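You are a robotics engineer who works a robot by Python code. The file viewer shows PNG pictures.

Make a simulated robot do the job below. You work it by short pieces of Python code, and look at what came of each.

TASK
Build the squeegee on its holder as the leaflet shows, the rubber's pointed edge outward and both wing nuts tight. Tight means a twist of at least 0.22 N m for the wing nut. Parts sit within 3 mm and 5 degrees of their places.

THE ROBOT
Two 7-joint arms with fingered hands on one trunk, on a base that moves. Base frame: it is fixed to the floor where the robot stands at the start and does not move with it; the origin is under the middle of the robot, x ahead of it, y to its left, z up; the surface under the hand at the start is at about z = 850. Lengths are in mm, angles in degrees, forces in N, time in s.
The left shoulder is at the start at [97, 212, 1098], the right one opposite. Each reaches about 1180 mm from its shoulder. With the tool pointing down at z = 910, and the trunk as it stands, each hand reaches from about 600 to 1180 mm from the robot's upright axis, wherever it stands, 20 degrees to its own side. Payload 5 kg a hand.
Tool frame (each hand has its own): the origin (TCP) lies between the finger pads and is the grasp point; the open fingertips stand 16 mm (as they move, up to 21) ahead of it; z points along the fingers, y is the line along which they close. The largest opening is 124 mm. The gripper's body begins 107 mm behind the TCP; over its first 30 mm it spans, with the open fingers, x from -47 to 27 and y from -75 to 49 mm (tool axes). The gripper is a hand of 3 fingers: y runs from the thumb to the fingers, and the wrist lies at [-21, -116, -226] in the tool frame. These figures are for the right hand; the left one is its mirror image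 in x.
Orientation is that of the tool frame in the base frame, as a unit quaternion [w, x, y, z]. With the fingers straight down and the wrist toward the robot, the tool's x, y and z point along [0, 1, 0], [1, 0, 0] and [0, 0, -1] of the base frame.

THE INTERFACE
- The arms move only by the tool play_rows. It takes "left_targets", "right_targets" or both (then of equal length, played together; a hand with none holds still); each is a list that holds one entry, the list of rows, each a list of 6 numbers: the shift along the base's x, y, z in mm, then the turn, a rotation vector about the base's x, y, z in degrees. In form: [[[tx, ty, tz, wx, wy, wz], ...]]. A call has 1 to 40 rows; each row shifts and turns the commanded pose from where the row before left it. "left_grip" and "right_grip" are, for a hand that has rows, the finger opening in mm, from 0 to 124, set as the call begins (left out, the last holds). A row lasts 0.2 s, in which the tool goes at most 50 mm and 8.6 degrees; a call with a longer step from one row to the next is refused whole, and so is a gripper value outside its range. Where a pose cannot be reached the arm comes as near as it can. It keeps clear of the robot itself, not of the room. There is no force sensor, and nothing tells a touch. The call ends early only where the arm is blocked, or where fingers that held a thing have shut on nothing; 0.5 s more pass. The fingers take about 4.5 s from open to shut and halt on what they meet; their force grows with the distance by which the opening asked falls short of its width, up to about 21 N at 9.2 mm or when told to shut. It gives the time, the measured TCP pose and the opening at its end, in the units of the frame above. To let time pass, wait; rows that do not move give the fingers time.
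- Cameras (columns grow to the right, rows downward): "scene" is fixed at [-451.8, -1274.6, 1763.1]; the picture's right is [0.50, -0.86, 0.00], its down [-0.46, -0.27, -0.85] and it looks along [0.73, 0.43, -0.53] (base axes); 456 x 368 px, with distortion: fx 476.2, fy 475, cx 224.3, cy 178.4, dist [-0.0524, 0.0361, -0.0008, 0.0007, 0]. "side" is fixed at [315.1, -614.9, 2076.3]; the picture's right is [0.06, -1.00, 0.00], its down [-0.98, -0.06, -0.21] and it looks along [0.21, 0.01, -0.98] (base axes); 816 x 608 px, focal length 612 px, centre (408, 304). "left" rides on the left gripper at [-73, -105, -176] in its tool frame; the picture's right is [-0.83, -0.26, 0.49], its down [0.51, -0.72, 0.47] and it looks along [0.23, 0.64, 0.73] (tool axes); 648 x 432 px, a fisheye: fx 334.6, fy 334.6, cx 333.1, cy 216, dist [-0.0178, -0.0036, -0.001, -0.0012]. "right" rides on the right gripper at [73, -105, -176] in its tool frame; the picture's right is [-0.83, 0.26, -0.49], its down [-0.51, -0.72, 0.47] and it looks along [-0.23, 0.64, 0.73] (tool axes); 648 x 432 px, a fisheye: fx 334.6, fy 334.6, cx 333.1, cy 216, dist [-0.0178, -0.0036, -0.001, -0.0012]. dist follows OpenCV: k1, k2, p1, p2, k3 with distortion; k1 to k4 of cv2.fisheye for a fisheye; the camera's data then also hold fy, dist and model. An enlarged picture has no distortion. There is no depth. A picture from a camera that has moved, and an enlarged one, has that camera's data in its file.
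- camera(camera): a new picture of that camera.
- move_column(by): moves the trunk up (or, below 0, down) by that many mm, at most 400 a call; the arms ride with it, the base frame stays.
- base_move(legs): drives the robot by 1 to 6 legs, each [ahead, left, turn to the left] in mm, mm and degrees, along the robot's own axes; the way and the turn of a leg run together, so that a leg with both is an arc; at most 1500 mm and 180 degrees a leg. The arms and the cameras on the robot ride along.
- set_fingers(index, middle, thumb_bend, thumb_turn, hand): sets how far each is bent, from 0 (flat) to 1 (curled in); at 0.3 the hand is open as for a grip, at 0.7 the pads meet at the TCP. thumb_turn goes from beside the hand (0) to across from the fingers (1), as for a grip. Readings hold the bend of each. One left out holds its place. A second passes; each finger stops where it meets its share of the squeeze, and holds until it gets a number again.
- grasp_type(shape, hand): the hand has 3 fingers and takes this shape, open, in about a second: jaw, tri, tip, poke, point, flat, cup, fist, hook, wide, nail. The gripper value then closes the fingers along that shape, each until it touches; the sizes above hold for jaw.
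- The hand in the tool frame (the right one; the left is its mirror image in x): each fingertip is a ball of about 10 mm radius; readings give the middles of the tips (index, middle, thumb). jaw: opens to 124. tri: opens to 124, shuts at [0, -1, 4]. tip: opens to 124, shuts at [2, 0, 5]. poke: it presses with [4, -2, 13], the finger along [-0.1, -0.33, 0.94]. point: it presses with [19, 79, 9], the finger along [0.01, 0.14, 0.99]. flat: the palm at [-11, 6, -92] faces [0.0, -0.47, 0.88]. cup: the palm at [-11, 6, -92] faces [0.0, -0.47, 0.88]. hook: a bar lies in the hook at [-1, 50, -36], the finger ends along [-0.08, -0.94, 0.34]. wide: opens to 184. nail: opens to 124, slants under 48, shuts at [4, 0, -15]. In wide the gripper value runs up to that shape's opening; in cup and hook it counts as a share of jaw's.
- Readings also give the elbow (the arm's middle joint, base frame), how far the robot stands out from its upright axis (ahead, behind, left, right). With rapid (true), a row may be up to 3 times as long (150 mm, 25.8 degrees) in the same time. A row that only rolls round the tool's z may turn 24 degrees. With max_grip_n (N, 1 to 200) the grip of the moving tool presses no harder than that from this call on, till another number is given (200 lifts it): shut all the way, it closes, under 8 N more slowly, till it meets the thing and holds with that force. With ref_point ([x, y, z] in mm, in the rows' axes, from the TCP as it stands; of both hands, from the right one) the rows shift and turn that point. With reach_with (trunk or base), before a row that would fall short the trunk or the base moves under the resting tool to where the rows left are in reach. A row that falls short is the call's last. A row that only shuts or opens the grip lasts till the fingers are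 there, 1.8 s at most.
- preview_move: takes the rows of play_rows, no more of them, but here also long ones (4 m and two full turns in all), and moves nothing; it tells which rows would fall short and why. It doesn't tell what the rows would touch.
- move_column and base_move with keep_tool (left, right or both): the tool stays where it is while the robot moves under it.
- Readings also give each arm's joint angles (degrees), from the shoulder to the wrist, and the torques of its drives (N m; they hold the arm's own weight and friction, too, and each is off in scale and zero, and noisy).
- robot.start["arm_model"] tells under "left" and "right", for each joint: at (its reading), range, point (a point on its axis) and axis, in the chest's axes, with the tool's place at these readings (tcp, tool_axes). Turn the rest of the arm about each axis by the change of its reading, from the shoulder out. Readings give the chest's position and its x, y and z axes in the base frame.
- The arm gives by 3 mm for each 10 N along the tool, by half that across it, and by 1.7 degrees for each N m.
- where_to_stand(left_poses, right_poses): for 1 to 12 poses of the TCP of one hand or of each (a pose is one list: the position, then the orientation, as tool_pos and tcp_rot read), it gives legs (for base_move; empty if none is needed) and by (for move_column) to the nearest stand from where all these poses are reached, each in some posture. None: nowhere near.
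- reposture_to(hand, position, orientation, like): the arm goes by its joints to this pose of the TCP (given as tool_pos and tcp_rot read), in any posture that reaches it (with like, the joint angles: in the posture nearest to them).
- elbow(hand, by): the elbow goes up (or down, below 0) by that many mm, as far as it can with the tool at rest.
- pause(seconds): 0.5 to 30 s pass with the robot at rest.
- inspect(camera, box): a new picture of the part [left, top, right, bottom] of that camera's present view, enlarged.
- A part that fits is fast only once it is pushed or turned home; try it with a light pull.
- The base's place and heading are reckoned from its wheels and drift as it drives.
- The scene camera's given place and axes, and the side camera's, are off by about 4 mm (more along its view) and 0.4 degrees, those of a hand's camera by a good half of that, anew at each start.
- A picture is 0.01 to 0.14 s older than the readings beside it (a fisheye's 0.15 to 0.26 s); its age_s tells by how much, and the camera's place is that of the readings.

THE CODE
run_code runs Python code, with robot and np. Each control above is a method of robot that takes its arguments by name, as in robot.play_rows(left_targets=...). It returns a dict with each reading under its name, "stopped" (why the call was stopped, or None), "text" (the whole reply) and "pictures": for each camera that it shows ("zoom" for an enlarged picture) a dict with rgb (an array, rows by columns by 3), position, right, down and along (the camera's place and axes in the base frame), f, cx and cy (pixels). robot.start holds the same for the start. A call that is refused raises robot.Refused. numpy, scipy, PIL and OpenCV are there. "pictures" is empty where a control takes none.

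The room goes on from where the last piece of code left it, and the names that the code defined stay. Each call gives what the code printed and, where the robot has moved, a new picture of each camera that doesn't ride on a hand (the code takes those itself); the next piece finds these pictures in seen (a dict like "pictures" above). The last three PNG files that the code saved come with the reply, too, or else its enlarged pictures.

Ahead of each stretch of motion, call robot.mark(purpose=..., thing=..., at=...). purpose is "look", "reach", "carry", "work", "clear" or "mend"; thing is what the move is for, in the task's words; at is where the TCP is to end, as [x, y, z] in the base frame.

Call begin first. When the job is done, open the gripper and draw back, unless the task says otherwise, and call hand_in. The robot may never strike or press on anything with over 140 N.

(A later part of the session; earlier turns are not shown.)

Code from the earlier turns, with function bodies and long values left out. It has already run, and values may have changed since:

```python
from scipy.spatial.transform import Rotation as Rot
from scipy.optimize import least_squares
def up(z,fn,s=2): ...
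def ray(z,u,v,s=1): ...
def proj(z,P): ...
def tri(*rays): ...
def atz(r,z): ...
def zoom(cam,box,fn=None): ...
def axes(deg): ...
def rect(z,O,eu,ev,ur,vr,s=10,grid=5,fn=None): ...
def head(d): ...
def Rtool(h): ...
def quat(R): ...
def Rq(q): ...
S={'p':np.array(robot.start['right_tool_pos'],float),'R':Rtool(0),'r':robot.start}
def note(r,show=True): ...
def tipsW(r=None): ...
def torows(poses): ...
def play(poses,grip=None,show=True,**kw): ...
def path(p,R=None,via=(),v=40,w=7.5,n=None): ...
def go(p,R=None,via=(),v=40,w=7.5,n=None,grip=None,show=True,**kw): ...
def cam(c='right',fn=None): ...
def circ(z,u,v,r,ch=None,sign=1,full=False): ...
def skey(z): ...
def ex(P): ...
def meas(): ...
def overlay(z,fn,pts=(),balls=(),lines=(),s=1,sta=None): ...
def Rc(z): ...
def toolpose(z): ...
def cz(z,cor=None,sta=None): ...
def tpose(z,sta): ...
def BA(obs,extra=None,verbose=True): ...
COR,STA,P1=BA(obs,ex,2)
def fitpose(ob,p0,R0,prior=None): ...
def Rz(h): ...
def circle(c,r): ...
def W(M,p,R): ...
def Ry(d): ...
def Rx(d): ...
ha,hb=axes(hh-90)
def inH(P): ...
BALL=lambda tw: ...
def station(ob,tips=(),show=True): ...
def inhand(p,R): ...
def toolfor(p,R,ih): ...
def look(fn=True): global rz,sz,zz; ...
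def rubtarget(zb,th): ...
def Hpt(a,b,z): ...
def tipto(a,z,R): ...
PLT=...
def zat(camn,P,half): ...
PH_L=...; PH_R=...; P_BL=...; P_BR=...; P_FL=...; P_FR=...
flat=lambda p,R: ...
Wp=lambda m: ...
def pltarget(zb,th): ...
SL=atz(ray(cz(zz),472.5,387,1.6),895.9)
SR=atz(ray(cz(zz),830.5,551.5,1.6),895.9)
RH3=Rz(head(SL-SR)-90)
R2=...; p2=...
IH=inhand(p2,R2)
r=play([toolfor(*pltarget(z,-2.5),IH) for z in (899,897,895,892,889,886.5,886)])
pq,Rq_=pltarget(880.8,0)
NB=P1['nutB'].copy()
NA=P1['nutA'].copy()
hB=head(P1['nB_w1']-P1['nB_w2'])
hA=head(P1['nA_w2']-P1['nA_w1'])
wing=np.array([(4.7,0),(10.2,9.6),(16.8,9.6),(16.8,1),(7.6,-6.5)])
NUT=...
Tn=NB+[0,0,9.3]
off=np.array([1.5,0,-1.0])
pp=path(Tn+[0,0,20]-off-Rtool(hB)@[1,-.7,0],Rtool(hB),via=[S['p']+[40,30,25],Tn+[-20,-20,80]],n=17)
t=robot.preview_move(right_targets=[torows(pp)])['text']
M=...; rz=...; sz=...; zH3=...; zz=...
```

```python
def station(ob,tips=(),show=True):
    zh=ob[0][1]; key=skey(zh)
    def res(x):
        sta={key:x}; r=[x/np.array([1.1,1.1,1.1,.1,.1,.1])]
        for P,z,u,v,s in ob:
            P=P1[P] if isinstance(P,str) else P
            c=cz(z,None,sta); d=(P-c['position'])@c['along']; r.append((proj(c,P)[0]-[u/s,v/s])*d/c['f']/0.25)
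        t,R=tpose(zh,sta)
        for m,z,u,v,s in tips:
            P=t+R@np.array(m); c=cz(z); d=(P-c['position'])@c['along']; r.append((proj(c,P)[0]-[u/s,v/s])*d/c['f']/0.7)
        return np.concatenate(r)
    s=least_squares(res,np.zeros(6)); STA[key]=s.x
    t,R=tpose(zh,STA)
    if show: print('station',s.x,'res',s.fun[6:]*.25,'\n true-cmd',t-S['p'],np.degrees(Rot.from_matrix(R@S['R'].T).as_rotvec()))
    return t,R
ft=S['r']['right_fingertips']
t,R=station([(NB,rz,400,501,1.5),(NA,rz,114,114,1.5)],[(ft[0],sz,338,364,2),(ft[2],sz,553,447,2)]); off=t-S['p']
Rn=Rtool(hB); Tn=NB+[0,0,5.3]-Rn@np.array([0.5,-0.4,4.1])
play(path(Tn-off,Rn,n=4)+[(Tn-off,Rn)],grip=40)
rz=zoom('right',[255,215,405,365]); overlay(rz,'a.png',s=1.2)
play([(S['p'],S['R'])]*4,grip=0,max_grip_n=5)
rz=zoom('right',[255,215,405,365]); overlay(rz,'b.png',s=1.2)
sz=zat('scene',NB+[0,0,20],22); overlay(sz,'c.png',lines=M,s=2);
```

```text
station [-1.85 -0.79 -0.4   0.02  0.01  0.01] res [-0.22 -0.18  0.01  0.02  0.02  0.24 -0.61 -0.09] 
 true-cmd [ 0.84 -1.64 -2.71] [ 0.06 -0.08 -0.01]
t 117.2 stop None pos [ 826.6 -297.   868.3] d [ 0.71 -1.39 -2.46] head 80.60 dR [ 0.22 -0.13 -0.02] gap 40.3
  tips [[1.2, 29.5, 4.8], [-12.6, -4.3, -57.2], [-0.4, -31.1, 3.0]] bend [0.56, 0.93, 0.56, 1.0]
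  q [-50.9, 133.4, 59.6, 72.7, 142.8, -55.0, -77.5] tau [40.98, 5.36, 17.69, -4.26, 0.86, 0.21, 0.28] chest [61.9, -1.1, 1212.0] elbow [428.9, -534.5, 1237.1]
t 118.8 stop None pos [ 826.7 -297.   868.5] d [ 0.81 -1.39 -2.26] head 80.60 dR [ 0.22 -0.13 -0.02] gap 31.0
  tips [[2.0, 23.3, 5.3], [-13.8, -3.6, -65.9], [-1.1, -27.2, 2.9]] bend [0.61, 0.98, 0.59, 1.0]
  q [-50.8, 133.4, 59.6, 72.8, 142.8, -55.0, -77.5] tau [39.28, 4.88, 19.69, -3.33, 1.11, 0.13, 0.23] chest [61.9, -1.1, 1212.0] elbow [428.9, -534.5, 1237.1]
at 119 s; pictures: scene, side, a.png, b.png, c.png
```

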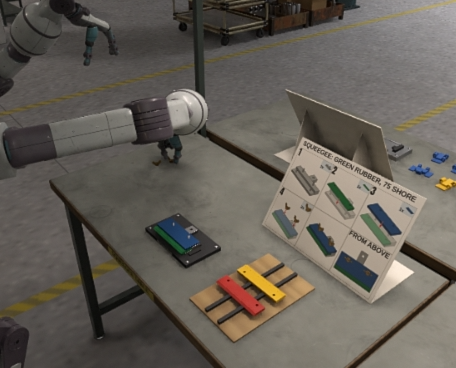

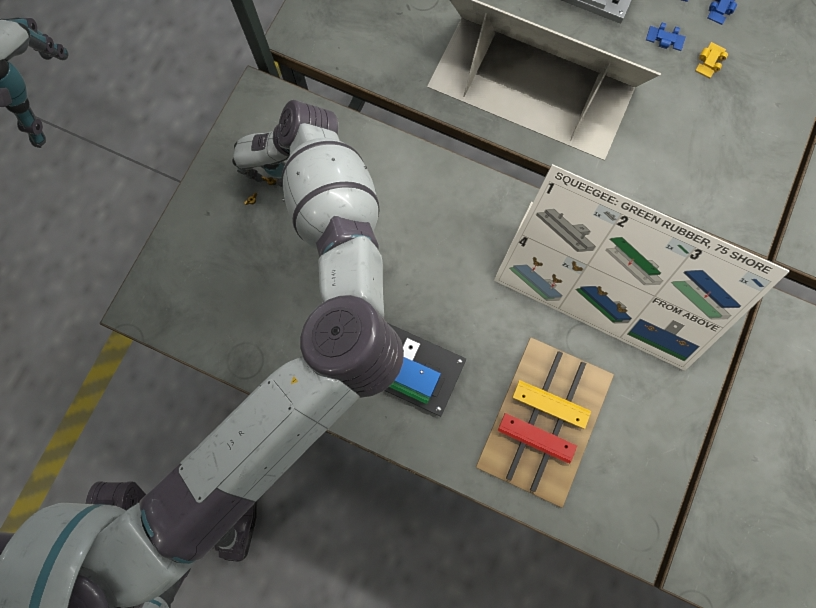

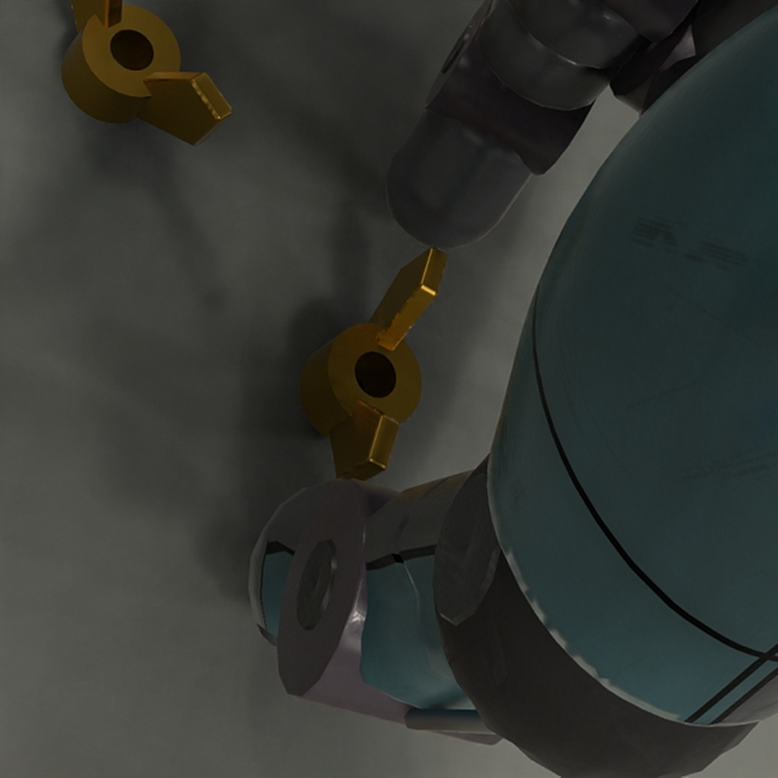

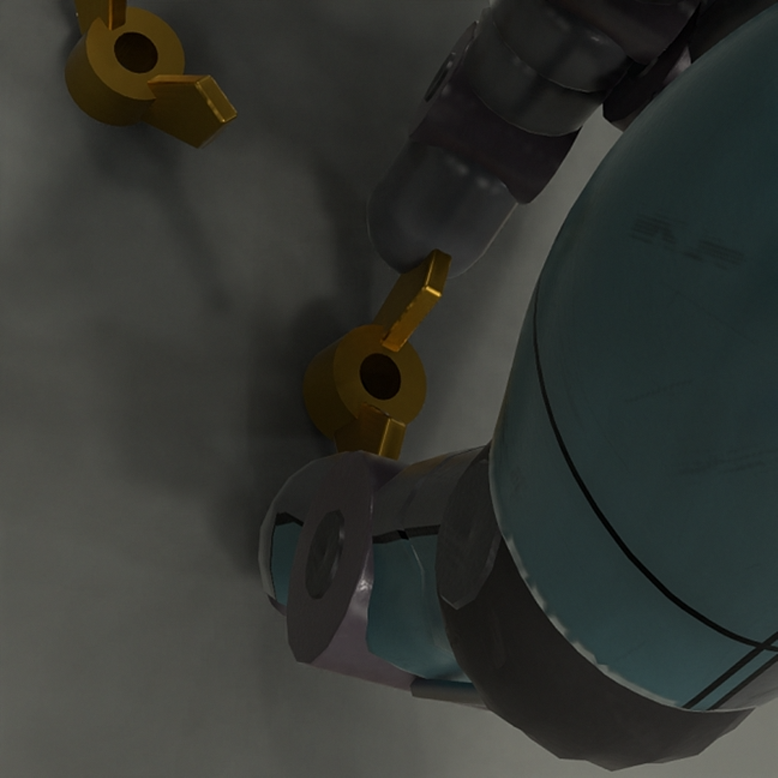

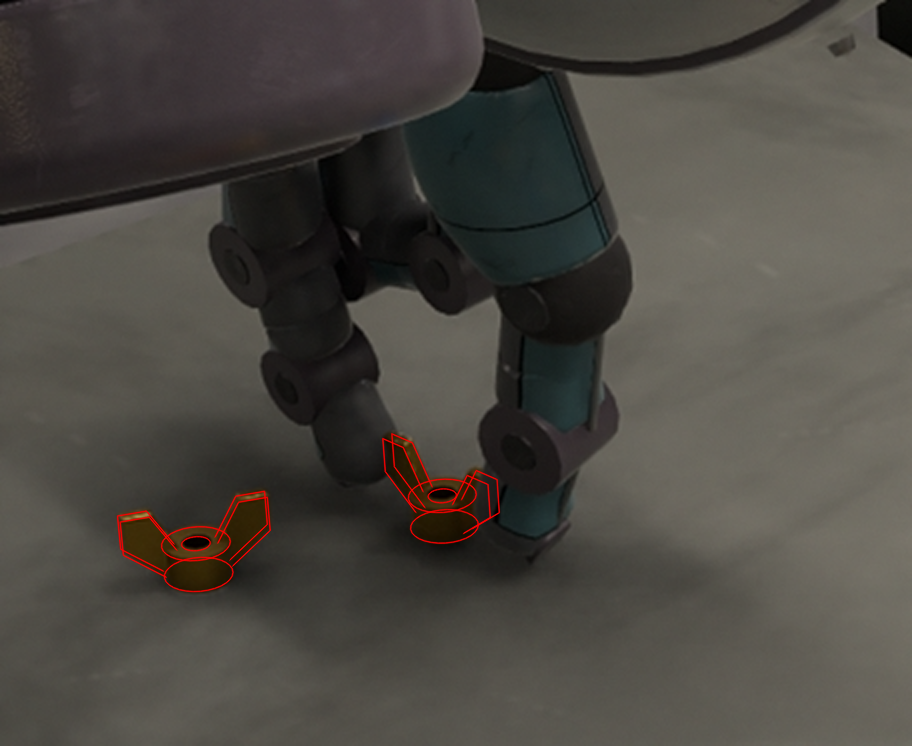

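```python
SR=atz(ray(cz(zH3),*circ(zH3,519,344.5,6.2,None,-1)),895.9); print(inH(SR))
IH=inhand(NB,Rz(hB)); c0=circ(rz,380/1.2,376/1.2,18,0)
T,R=toolfor(SR+[0,0,8+4.5],Rz(10),IH)
robot.mark(purpose='carry',thing='first wing nut',at=[float(v) for v in T-[0,0,6]])
pp=path(T,R,via=[S['p']+[0,0,70],T+[0,0,60]],v=36)
t=robot.preview_move(right_targets=[torows(pp+[(T,Rtool(h)) for h in (-20,-50,-70,-85,-100)])])['text'];print(t)
r=play(pp+[pp[-1]]*2)
if r['stopped']: S['p'],S['R']=meas()
def lookn(P):
    global rz,sz,zz,rw
    rz=zoom('right',[270,235,380,345]); sz=zat('scene',P+[0,0,10],22); zz=zat('side',P,35); rw=zoom('right',[150,130,400,380])
lookn(SR); M=W(NUT,SR+[0,0,12.5],Rz(10))+[circle(SR,2.1)]
overlay(rz,'a.png',lines=M,s=1.5);overlay(sz,'b.png',lines=M,s=2);overlay(rw,'c.png',pts=list(P1.values()),s=1.5);
```

```text
[[ -0.51 -39.74 895.9 ]]
every row is in reach
right fingertips at the last pose, as now bent (base frame): [[438.0, -663.0, 914.0], [428.0, -634.0, 985.0], [445.0, -614.0, 916.0]]
t 122.9 stop None pos [ 442.1 -639.4  918.1] d [ 3.41 -0.21 -2.41] head 10.14 dR [ 0.01 -0.16  0.14] gap 30.9
  tips [[2.0, 23.3, 5.3], [-13.4, -2.7, -69.6], [-1.1, -27.2, 2.9]] bend [0.61, 1.0, 0.59, 1.0]
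  q [-19.3, 55.7, 61.8, 118.1, 82.0, -70.0, -13.4] tau [0.45, 23.77, 18.92, 3.75, 0.51, 1.16, 0.4] chest [62.0, 0.7, 1212.1] elbow [-94.4, -626.6, 1029.5]
at 123 s; pictures: scene, side, a.png, b.png, c.png
```

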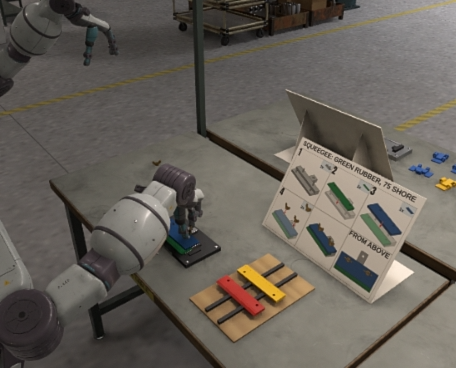

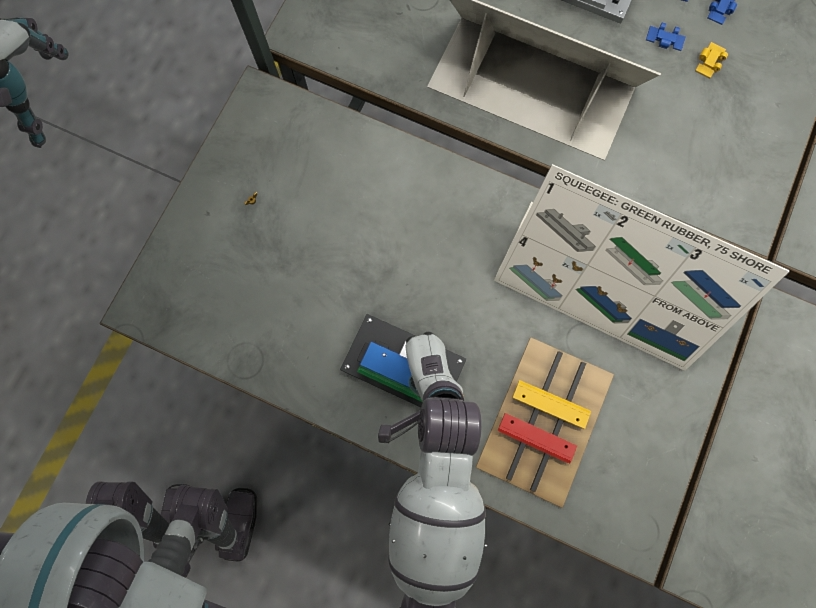

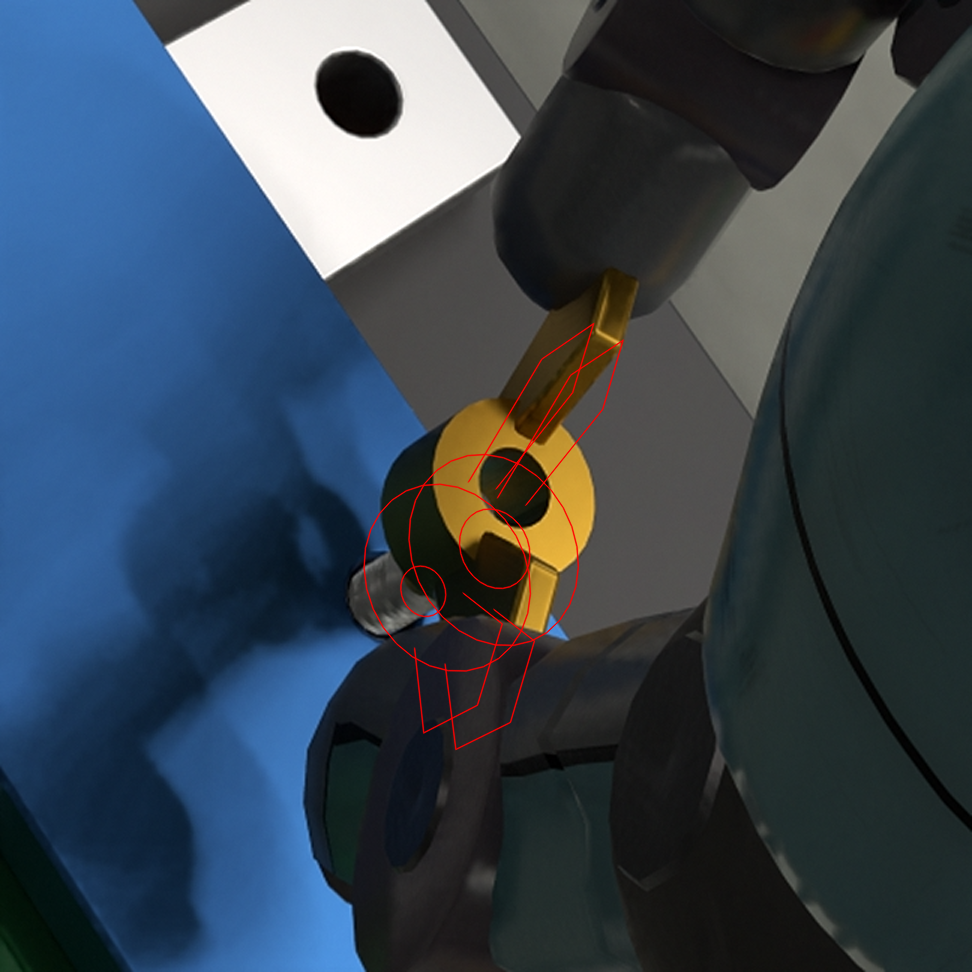

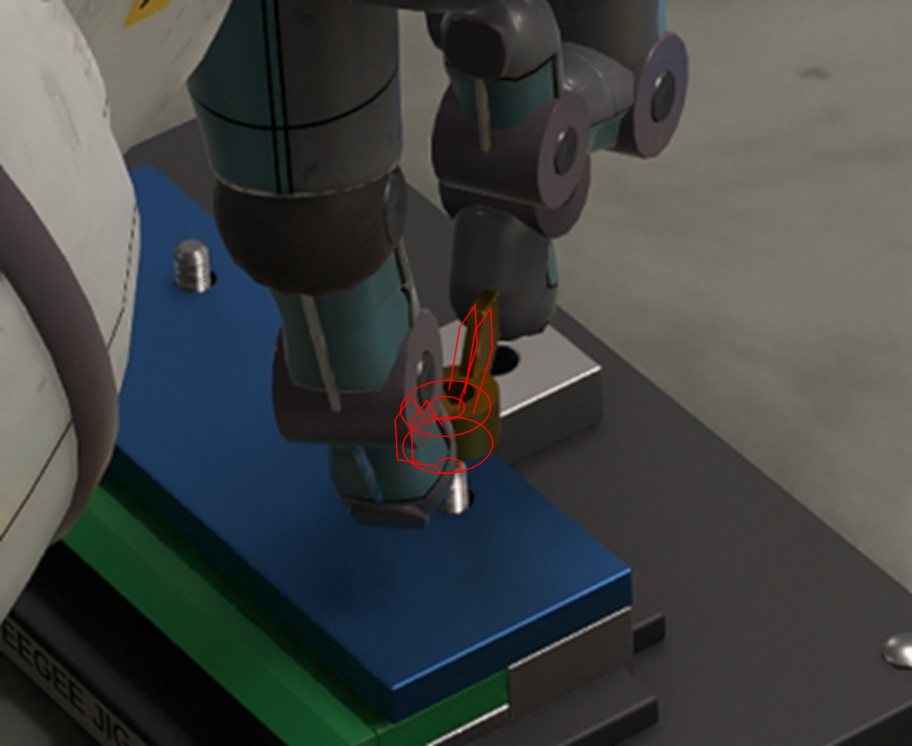

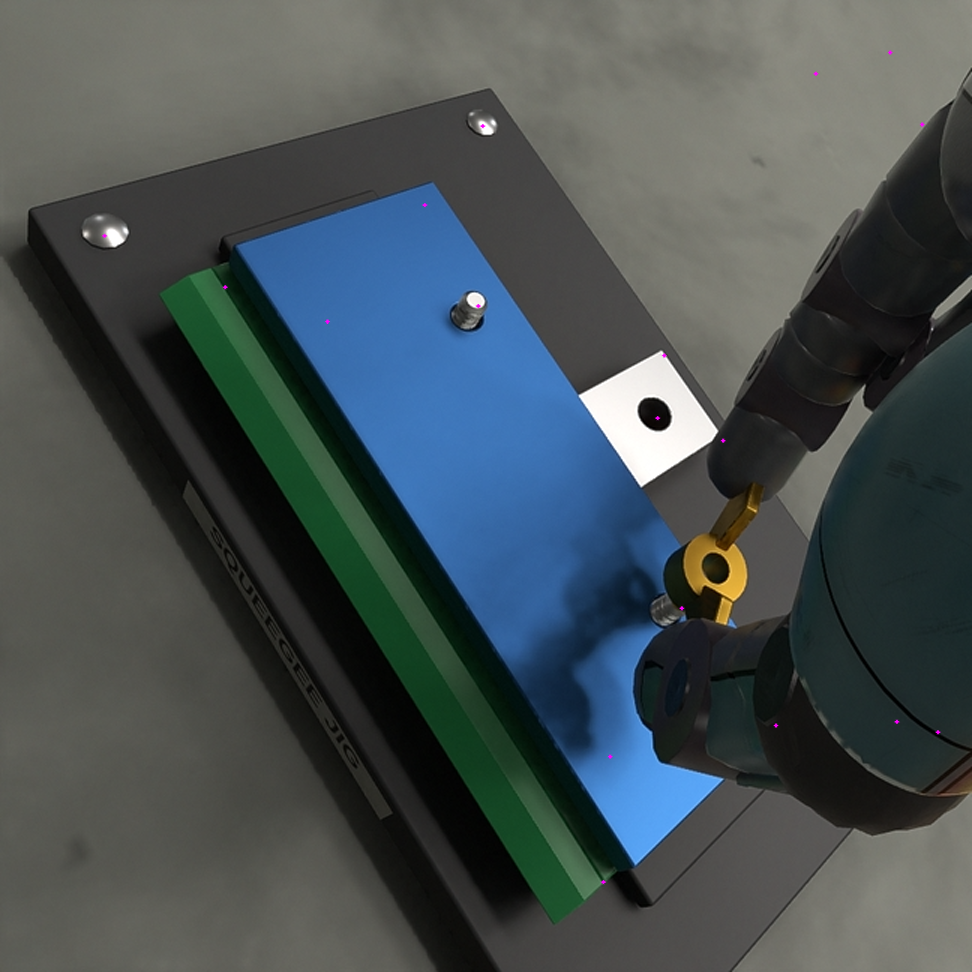

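```python
dH=Hpt(-.47,.13,0)-Hpt(0,0,0)
def nutfit(ob,edges,p0,R0,zprior=None,tilt=None):
    """ob: point features; edges: (zlevel,radius,picture,u,v,s) points lying on a circle of the nut"""
    def res(x):
        R=Rot.from_rotvec(x[3:]).as_matrix()@R0; p=p0+x[:3]; r=[]
        for m,z,u,v,s in ob:
            c=cz(z,None,STA); Q=p+R@np.array(m,float); d=(Q-c['position'])@c['along']
            r+=list((proj(c,Q)[0]-[u/s,v/s])*d/c['f']*(1 if z['cam']=='right' else .5))
        th=np.linspace(0,2*np.pi,720)
        for zl,rad,z,u,v,s in edges:
            o,d=ray(cz(z,None,STA),u,v,s); o=R.T@(o-p); d=R.T@d; q=o+d*(zl-o[2])/d[2]; r.append((np.hypot(q[0],q[1])-rad)*(1 if z['cam']=='right' else .5))
        if zprior is not None: r.append((p[2]-zprior[0])/zprior[1]*.15)
        if tilt: r+=list(np.degrees(R[:2,2])/tilt*.15)
        return np.array(r)
    s=least_squares(res,np.zeros(6)); print('res',s.fun)
    R=Rot.from_rotvec(s.x[3:]).as_matrix()@R0; p=p0+s.x[:3]
    print('nut',p,'head %.1f'%head(R[:,0]),'tilt',np.degrees(R[:2,2])); return p,R
t,R=station([('rivBL',rw,482,122,1.5),('rivFL',rw,105,230,1.5),(SL,rw,476,300,1.5),(P1['tabhole']+dH,rz,*circ(rz,359/1.5,94/1.5,29),1),(P1['tabR']+dH,rz,521,137,1.5)])
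p2,R2=nutfit([((0,0,0),rz,*circ(rz,515/1.5,487/1.5,25,0),1),((16.8,1.45,9.6),rz,608,268,1.5),((16.8,-1.45,9.6),rz,638,279,1.5),((10.2,0,9.6),rz,609,340,1.5),((-10.2,0,9.6),rz,547,566,1.5),((16.8,0,9.6),sz,490,291,2),((0,0,0),sz,459,393,2)],
  [(-8,7.7,rz,381,500,1.5),(-8,7.7,rz,398,456,1.5),(-8,7.7,rz,391,555,1.5),(-8,7.7,rz,425,598,1.5),(0,7.7,rz,433,466,1.5),(0,7.7,rz,595,503,1.5),(0,7.7,rz,490,398,1.5),(0,7.7,rz,455,537,1.5),(-8,7.7,sz,460,460,2)],SR+[0,0,12.5],Rz(10))
print('bottom-stud',p2+R2@[0,0,-8]-SR,'in tool',R.T@(p2-t))
M=W(NUT,p2,R2)+[circle(SR,2.1),circle(SR-[0,0,7.5],3)]
overlay(rz,'a.png',lines=M,s=1.5,sta=STA);overlay(sz,'b.png',lines=M,s=2);
```

```text
station [-1.74 -1.23  0.64  0.01  0.01 -0.06] res [-0.12 -0.1   0.11 -0.05 -0.17 -0.11 -0.17 -0.55  0.37  0.89] 
 true-cmd [ 1.98 -0.26 -0.94] [-0.08 -0.05  0.13]
res [-0.05  0.11 -0.02 -0.09 -0.15  0.34 -0.3   0.16  0.15  0.07  0.36  0.14 -0.18 -0.06  0.16 -0.06  0.33  0.39 -0.1   0.12 -0.01 -0.28  0.38]
nut [ 440.23 -640.25  909.64] head 11.6 tilt [ 2.31 -1.87]
bottom-stud [2.97 0.11 5.75] in tool [-0.7  -0.58  9.93]
at 123 s; pictures: a.png, b.png
```

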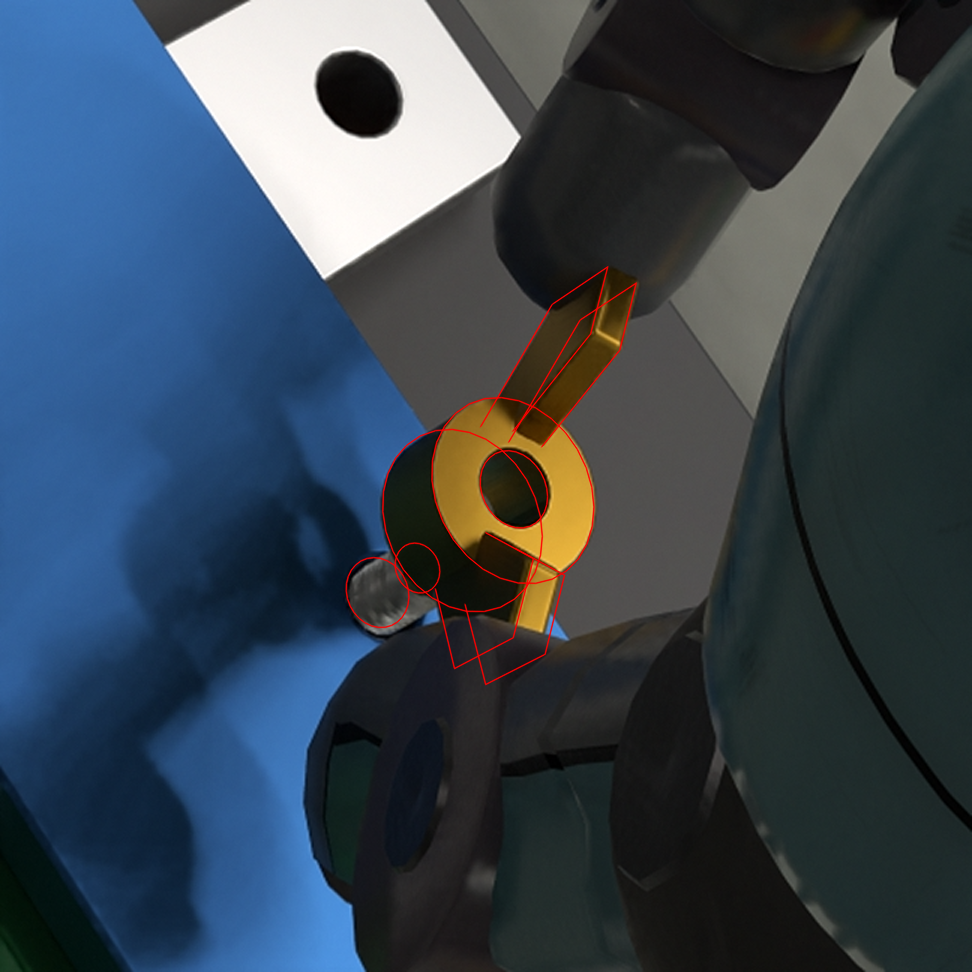

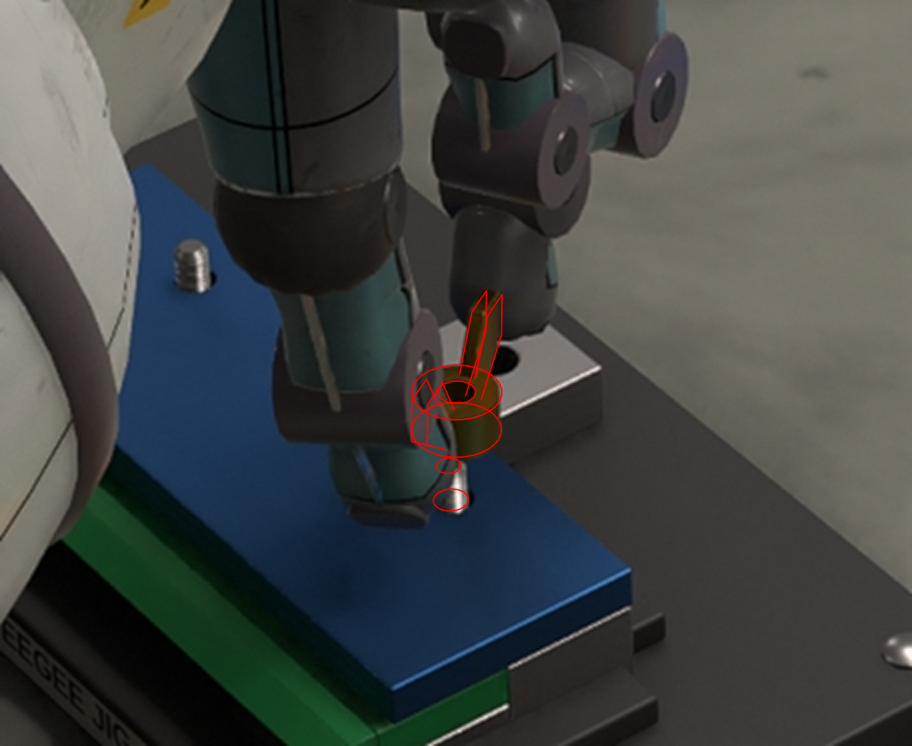

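```python
SR=SR-0.35*hb
nb=p2+R2@[0,0,-8]; NL=S['R'].T@(nb-S['p']); NRl=S['R'].T@R2; c0=circ(rz,515/1.5,487/1.5,25,0)
def nutat(P,h): return (P-Rtool(h)@NL,Rtool(h))
play([nutat(SR+[0,0,z],10) for z in (3,0.8,-0.8,-2.2,-2.2,-2.2)])
lookn(SR); print(c0,circ(rz,*c0,25,0))
def autostation(extra=(),show=True):
    ob=list(extra)
    STA[skey(rw)]=np.r_[S['p']+OFF-toolpose(rw)[0],0,0,0]
    return ob
OFF=np.array([1.98,-.26,-.94]); autostation()
M=W(NUT,SR+[0,0,8-2.2],S['R']@NRl)[:3]+[circle(SR-[0,0,7.5],3)]
overlay(rz,'a.png',lines=M,s=1.5,sta=STA);overlay(sz,'b.png',lines=M,s=2);
```

```text
t 124.2 stop None pos [ 437.5 -641.8  910.9] d [ 1.9  -2.17 -1.66] head 10.14 dR [ 0.01 -0.16  0.14] gap 30.9
  tips [[2.0, 23.3, 5.3], [-13.4, -2.7, -69.6], [1.4, -27.2, 3.4]] bend [0.6, 1.0, 0.59, 1.0]
  q [-19.4, 55.0, 61.3, 118.1, 81.7, -69.5, -14.0] tau [0.12, 22.56, 20.11, 4.38, 0.2, 1.14, 0.34] chest [61.9, 0.8, 1212.1] elbow [-97.6, -623.5, 1026.9]
(343.14410400390625, 325.1543884277344) (341.3451232910156, 324.4390563964844)
at 124 s; pictures: scene, side, a.png, b.png
```

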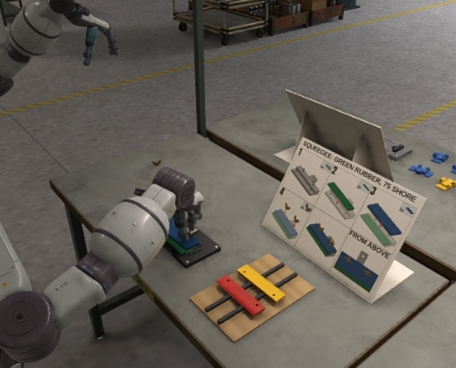

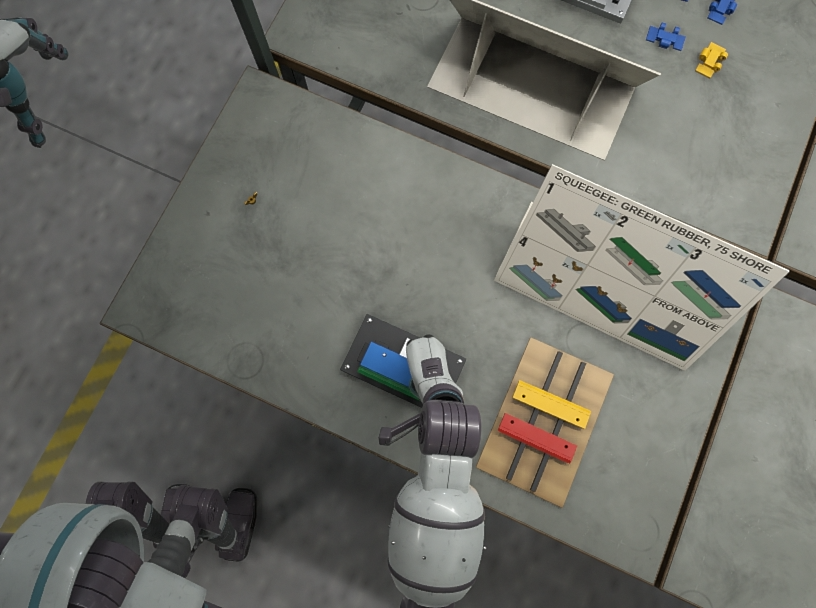

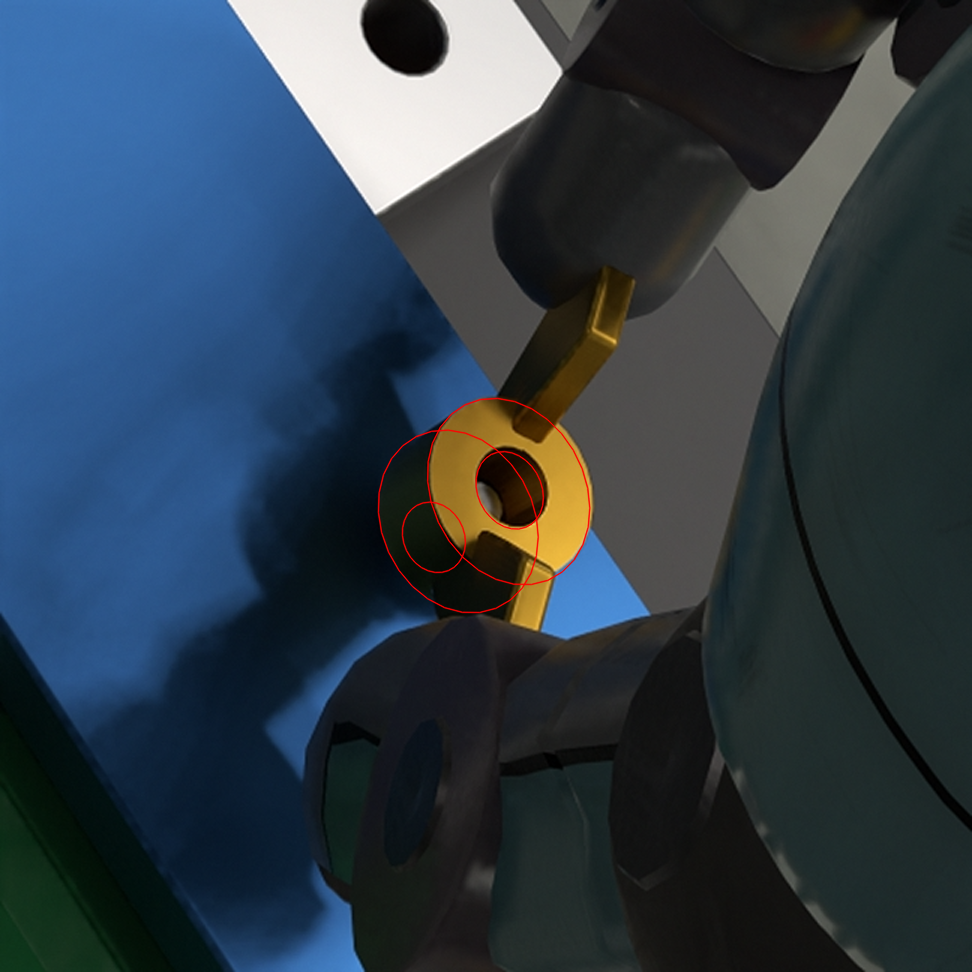

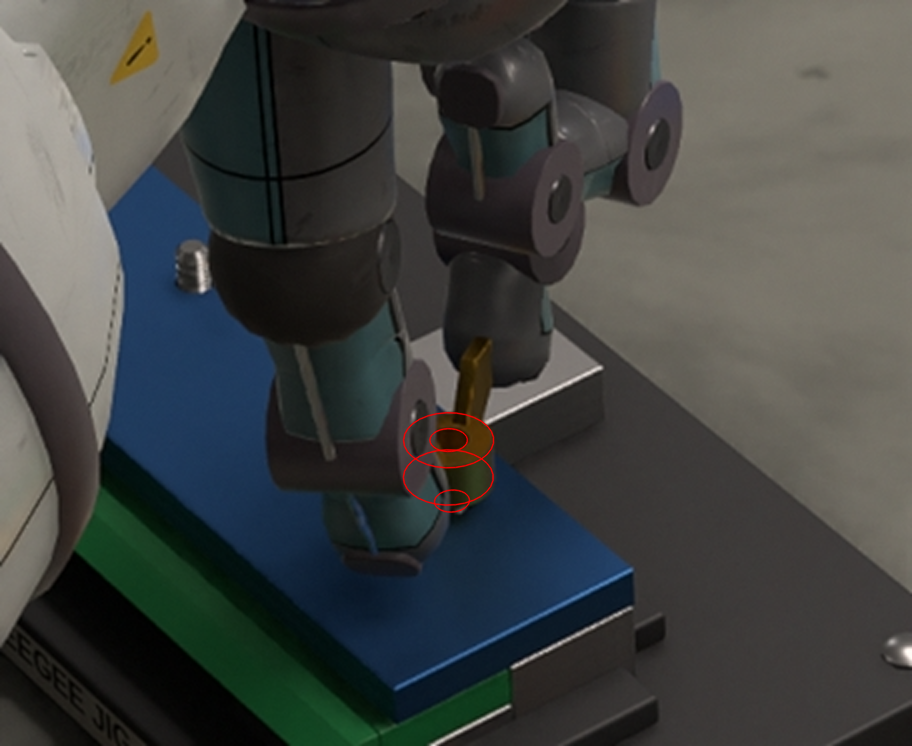

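```python
SR=SR-0.25*hb
robot.mark(purpose='work',thing='first wing nut',at=[float(v) for v in S['p']-[0,0,2]])
play([nutat(SR+[0,0,z],10) for z in (-3.2,-3.8)])
hs=10-np.cumsum([3,6]+[7.5]*12+[4,2])
r=play([nutat(SR+[0,0,-3.8-0.4*(10-h)/105],h) for h in hs]+[nutat(SR+[0,0,-4.2],hs[-1])])
if r['stopped']: S['p'],S['R']=meas()
lookn(SR); print(c0,circ(rz,*c0,25,0)); autostation()
M=W(NUT,SR+[0,0,8-4.2],Rz(hs[-1]))[:3]
overlay(rz,'a.png',lines=M,s=1.5,sta=STA);overlay(sz,'b.png',s=2.5);overlay(rw,'c.png',pts=list(P1.values()),s=1.5,sta=STA);
```

```text
t 124.7 stop None pos [ 437.  -641.8  910.4] d [ 1.49 -1.94 -0.56] head 10.14 dR [ 0.01 -0.16  0.14] gap 30.6
  tips [[2.0, 23.3, 5.3], [-13.4, -2.7, -69.6], [1.4, -27.2, 3.4]] bend [0.6, 1.0, 0.59, 1.0]
  q [-19.4, 54.9, 61.3, 118.1, 81.7, -69.5, -14.2] tau [-0.41, 21.83, 18.65, 3.11, 0.18, 0.84, 0.2] chest [61.9, 1.0, 1212.1] elbow [-97.7, -620.8, 1026.8]
STOPPED time: 128.0
left_tool_pos: [784.9, -44.6, 1237.7]
left_tcp_rot: [0.001, 0.707, 0.708, -0.003]
left_finger_gap: 123.4
left_shape: jaw
left_bend: [0.3, 0.3, 0.3, 0.97]
left_fingertips: [[-9.5, 70.8, 3.2], [16.1, 70.9, 5.3], [0.0, -72.5, 2.1]]
left_joint angles: [112.7, 12.0, -45.9, 92.8, 43.3, -115.2, 52.3]
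left_joint torques: [39.99, -0.19, 11.37, 6.01, -0.74, 0.78, -0.18]
left_elbow: [551.2, 287.2, 1168.6]
right_tool_pos: [438.9, -641.1, 907.8]
right_tcp_rot: [0.003, 1.0, -0.006, 0.0]
right_fing
t 128.0 stop stopped in row 15 (right hand): the held thing left the tool; the commanded pose is now the measured one pos [ 438.9 -641.1  907.8] d [ 1.09 -1.4  -2.76] head -90.69 dR [-0.34  0.01  4.31] gap 20.0
  tips [[3.2, 14.0, 3.7], [-13.4, -2.7, -69.6], [1.0, -17.4, 2.0]] bend [0.67, 0.99, 0.63, 1.0]
  q [-10.5, 69.4, 41.2, 128.3, 40.7, -111.8, 104.5] tau [8.28, 24.6, 18.5, 3.2, -0.89, 0.19, 0.27] chest [62.2, 0.8, 1212.3] elbow [3.7, -669.9, 1072.4]
(343.14410400390625, 325.1543884277344) (337.1871032714844, 323.1408386230469)
at 128 s; pictures: scene, side, a.png, b.png, c.png
```

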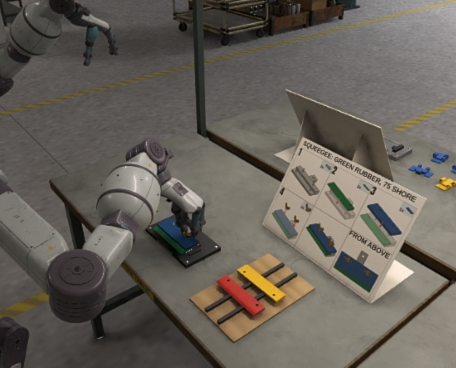

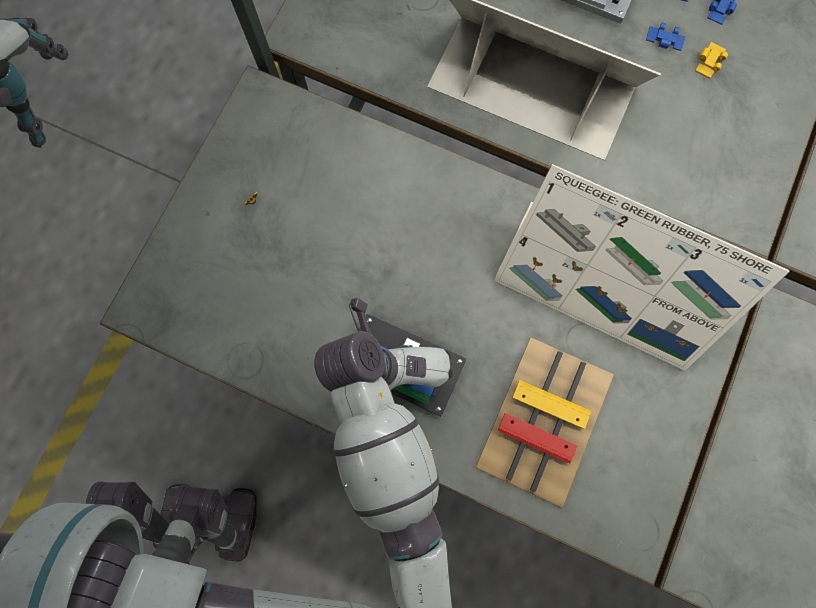

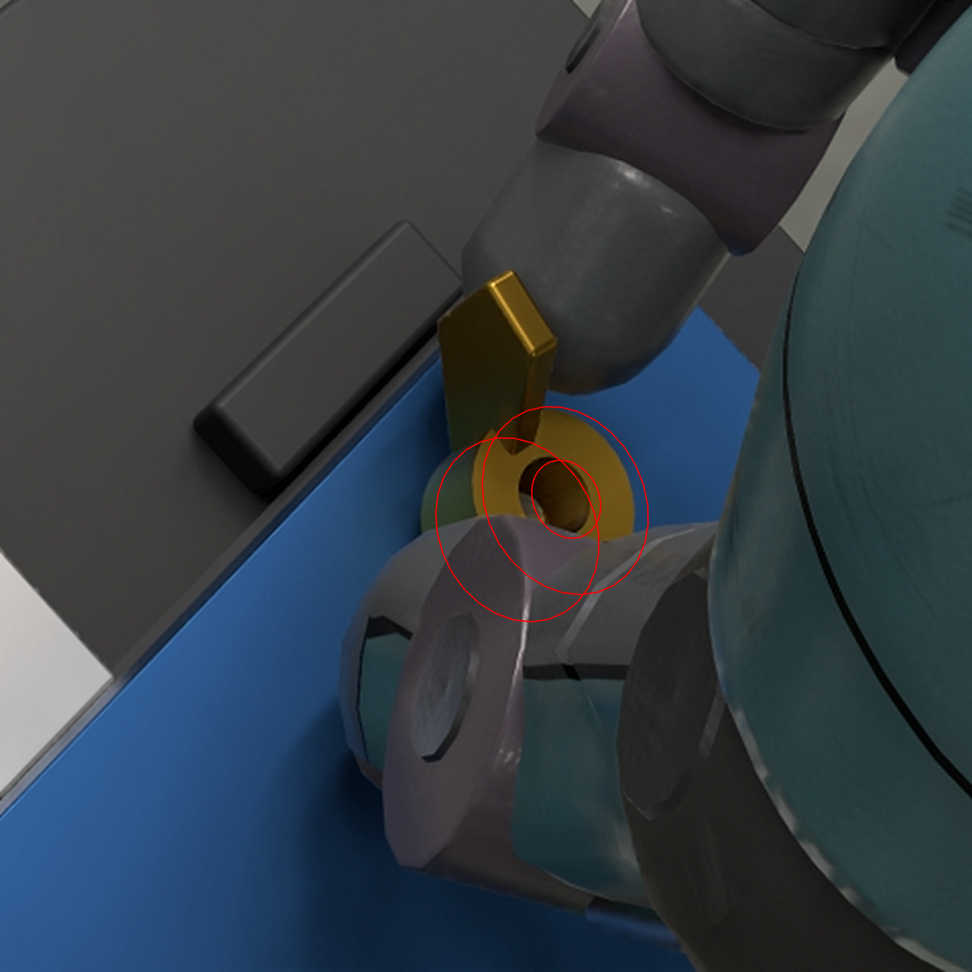

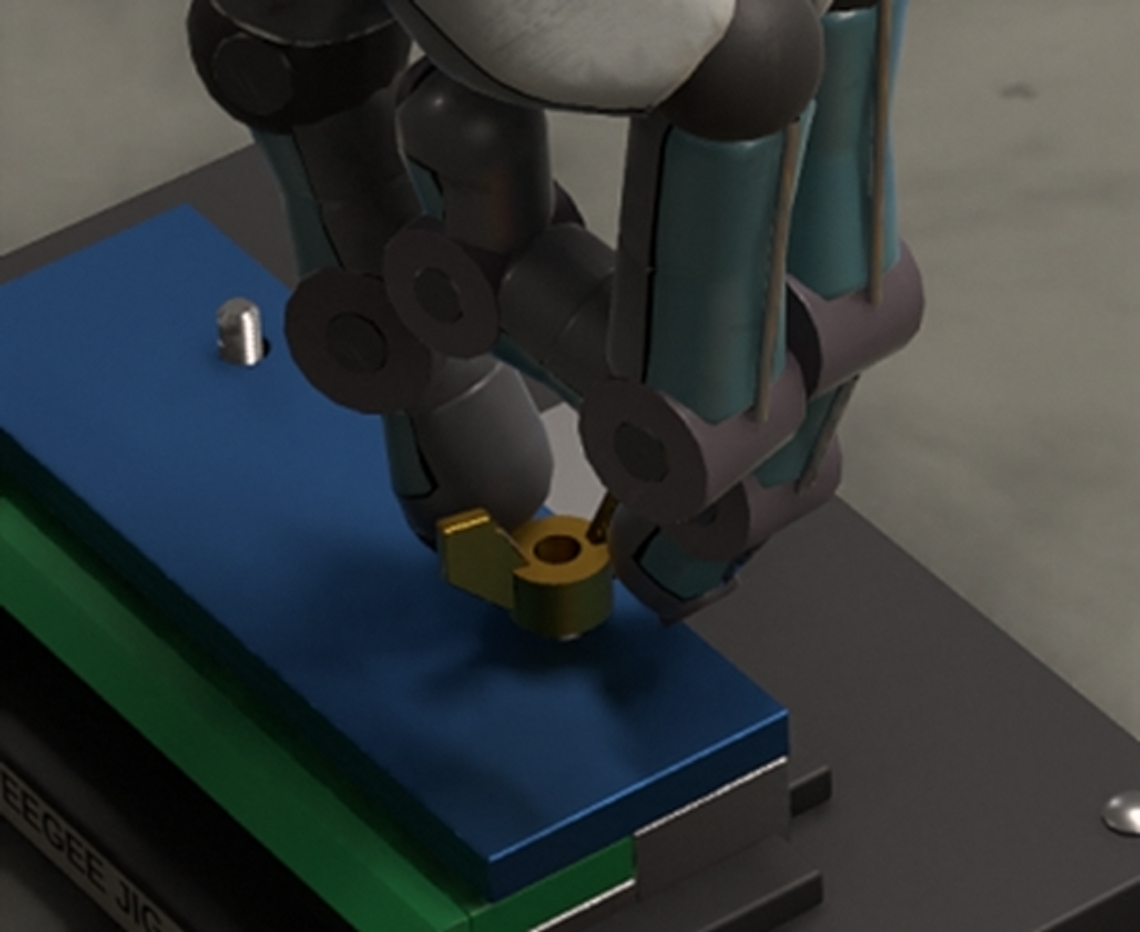

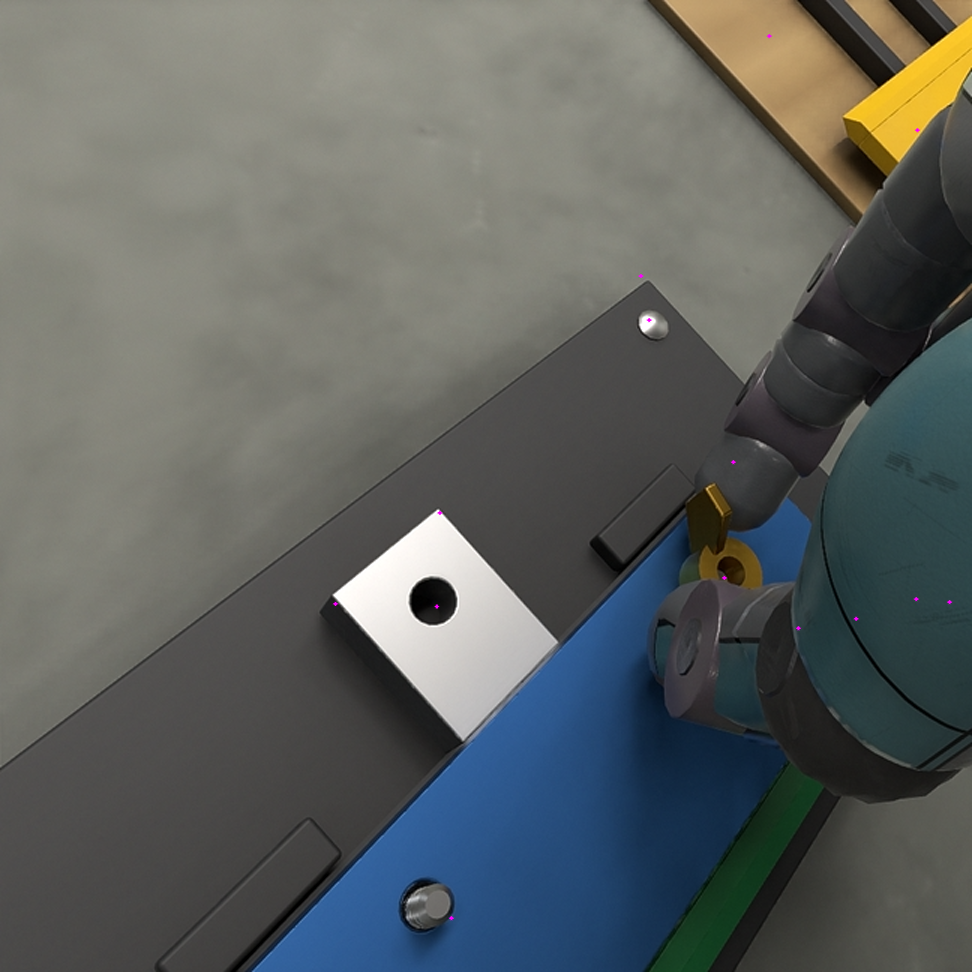

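```python
import inspect as _i
print(S['r']['text'])
ob=lookn(SR+np.array([0,0,8]))
```

```text
time: 128.0
left_tool_pos: [784.9, -44.6, 1237.7]
left_tcp_rot: [0.001, 0.707, 0.708, -0.003]
left_finger_gap: 123.4
left_shape: jaw
left_bend: [0.3, 0.3, 0.3, 0.97]
left_fingertips: [[-9.5, 70.8, 3.2], [16.1, 70.9, 5.3], [0.0, -72.5, 2.1]]
left_joint angles: [112.7, 12.0, -45.9, 92.8, 43.3, -115.2, 52.3]
left_joint torques: [39.99, -0.19, 11.37, 6.01, -0.74, 0.78, -0.18]
left_elbow: [551.2, 287.2, 1168.6]
right_tool_pos: [438.9, -641.1, 907.8]
right_tcp_rot: [0.003, 1.0, -0.006, 0.0]
right_finger_gap: 20.0
right_shape: tip
right_bend: [0.67, 0.99, 0.63, 1.0]
right_fingertips: [[3.2, 14.0, 3.7], [-13.4, -2.7, -69.6], [1.0, -17.4, 2.0]]
right_joint angles: [-10.5, 69.4, 41.2, 128.3, 40.7, -111.8, 104.5]
right_joint torques: [8.28, 24.6, 18.5, 3.2, -0.89, 0.19, 0.27]
right_elbow: [3.7, -669.9, 1072.4]
right joints allow a turn about the tool's z of: [30.0, -280.0]
trunk travel left (down, up): [-397.0, 166.0]
robot x, y, heading: [0.0, 1.4, -0.2]
stands out: [881.0, 271.0, 374.0, 755.0]
chest position: [62.2, 0.8, 1212.3]
chest axes: [[0.867, -0.0001, -0.4983], [0.0001, 1.0, -0.0001], [0.4983, 0.0, 0.867]]
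stopped in row 15 (right hand): the held thing left the tool; the commanded pose is now the measured one
at 128 s; pictures: 354_zoom.png, 356_zoom.png, 357_zoom.png
```

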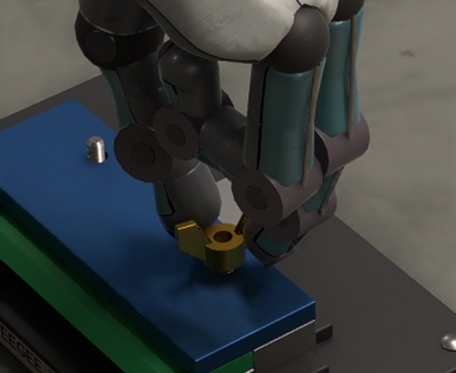

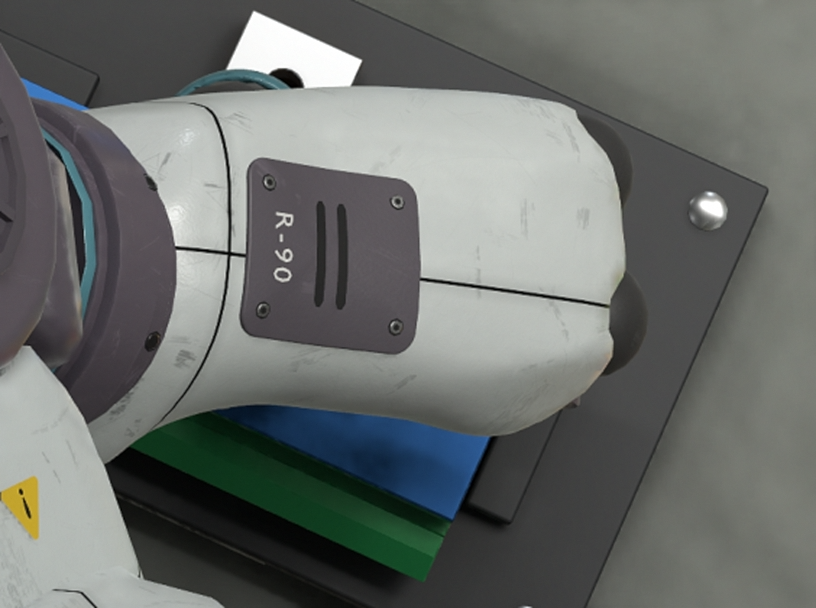

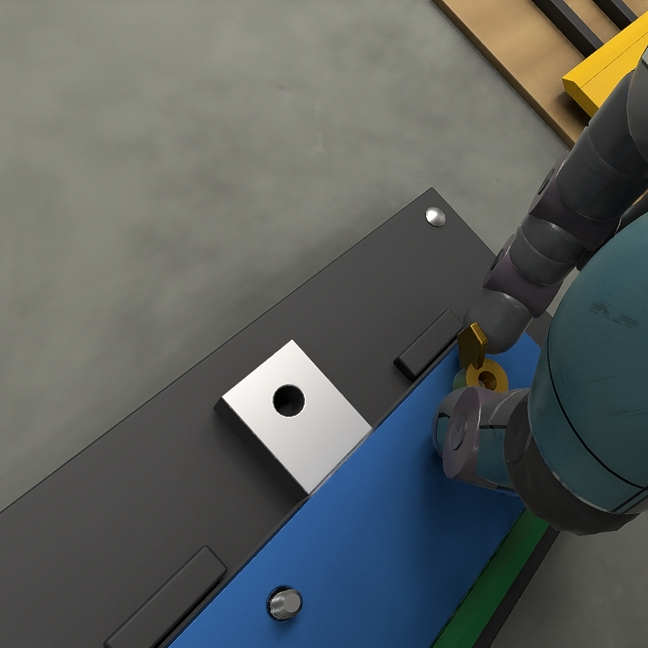

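```python
up(rz,'a.png',1.5); up(sz,'b.png',2.4); up(rw,'c.png',1.5)
print(P1.keys()); print(OFF, tipsW())
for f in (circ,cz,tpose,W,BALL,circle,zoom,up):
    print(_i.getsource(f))
print(NUT)
```

```text
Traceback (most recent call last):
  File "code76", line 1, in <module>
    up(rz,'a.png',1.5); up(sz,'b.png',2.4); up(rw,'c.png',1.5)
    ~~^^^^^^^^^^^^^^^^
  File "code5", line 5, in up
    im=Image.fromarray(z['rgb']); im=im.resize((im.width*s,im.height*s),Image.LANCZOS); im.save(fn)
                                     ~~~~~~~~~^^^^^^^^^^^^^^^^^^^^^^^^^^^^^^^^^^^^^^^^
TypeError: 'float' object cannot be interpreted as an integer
at 128 s; pictures: none, as the robot has not moved
```

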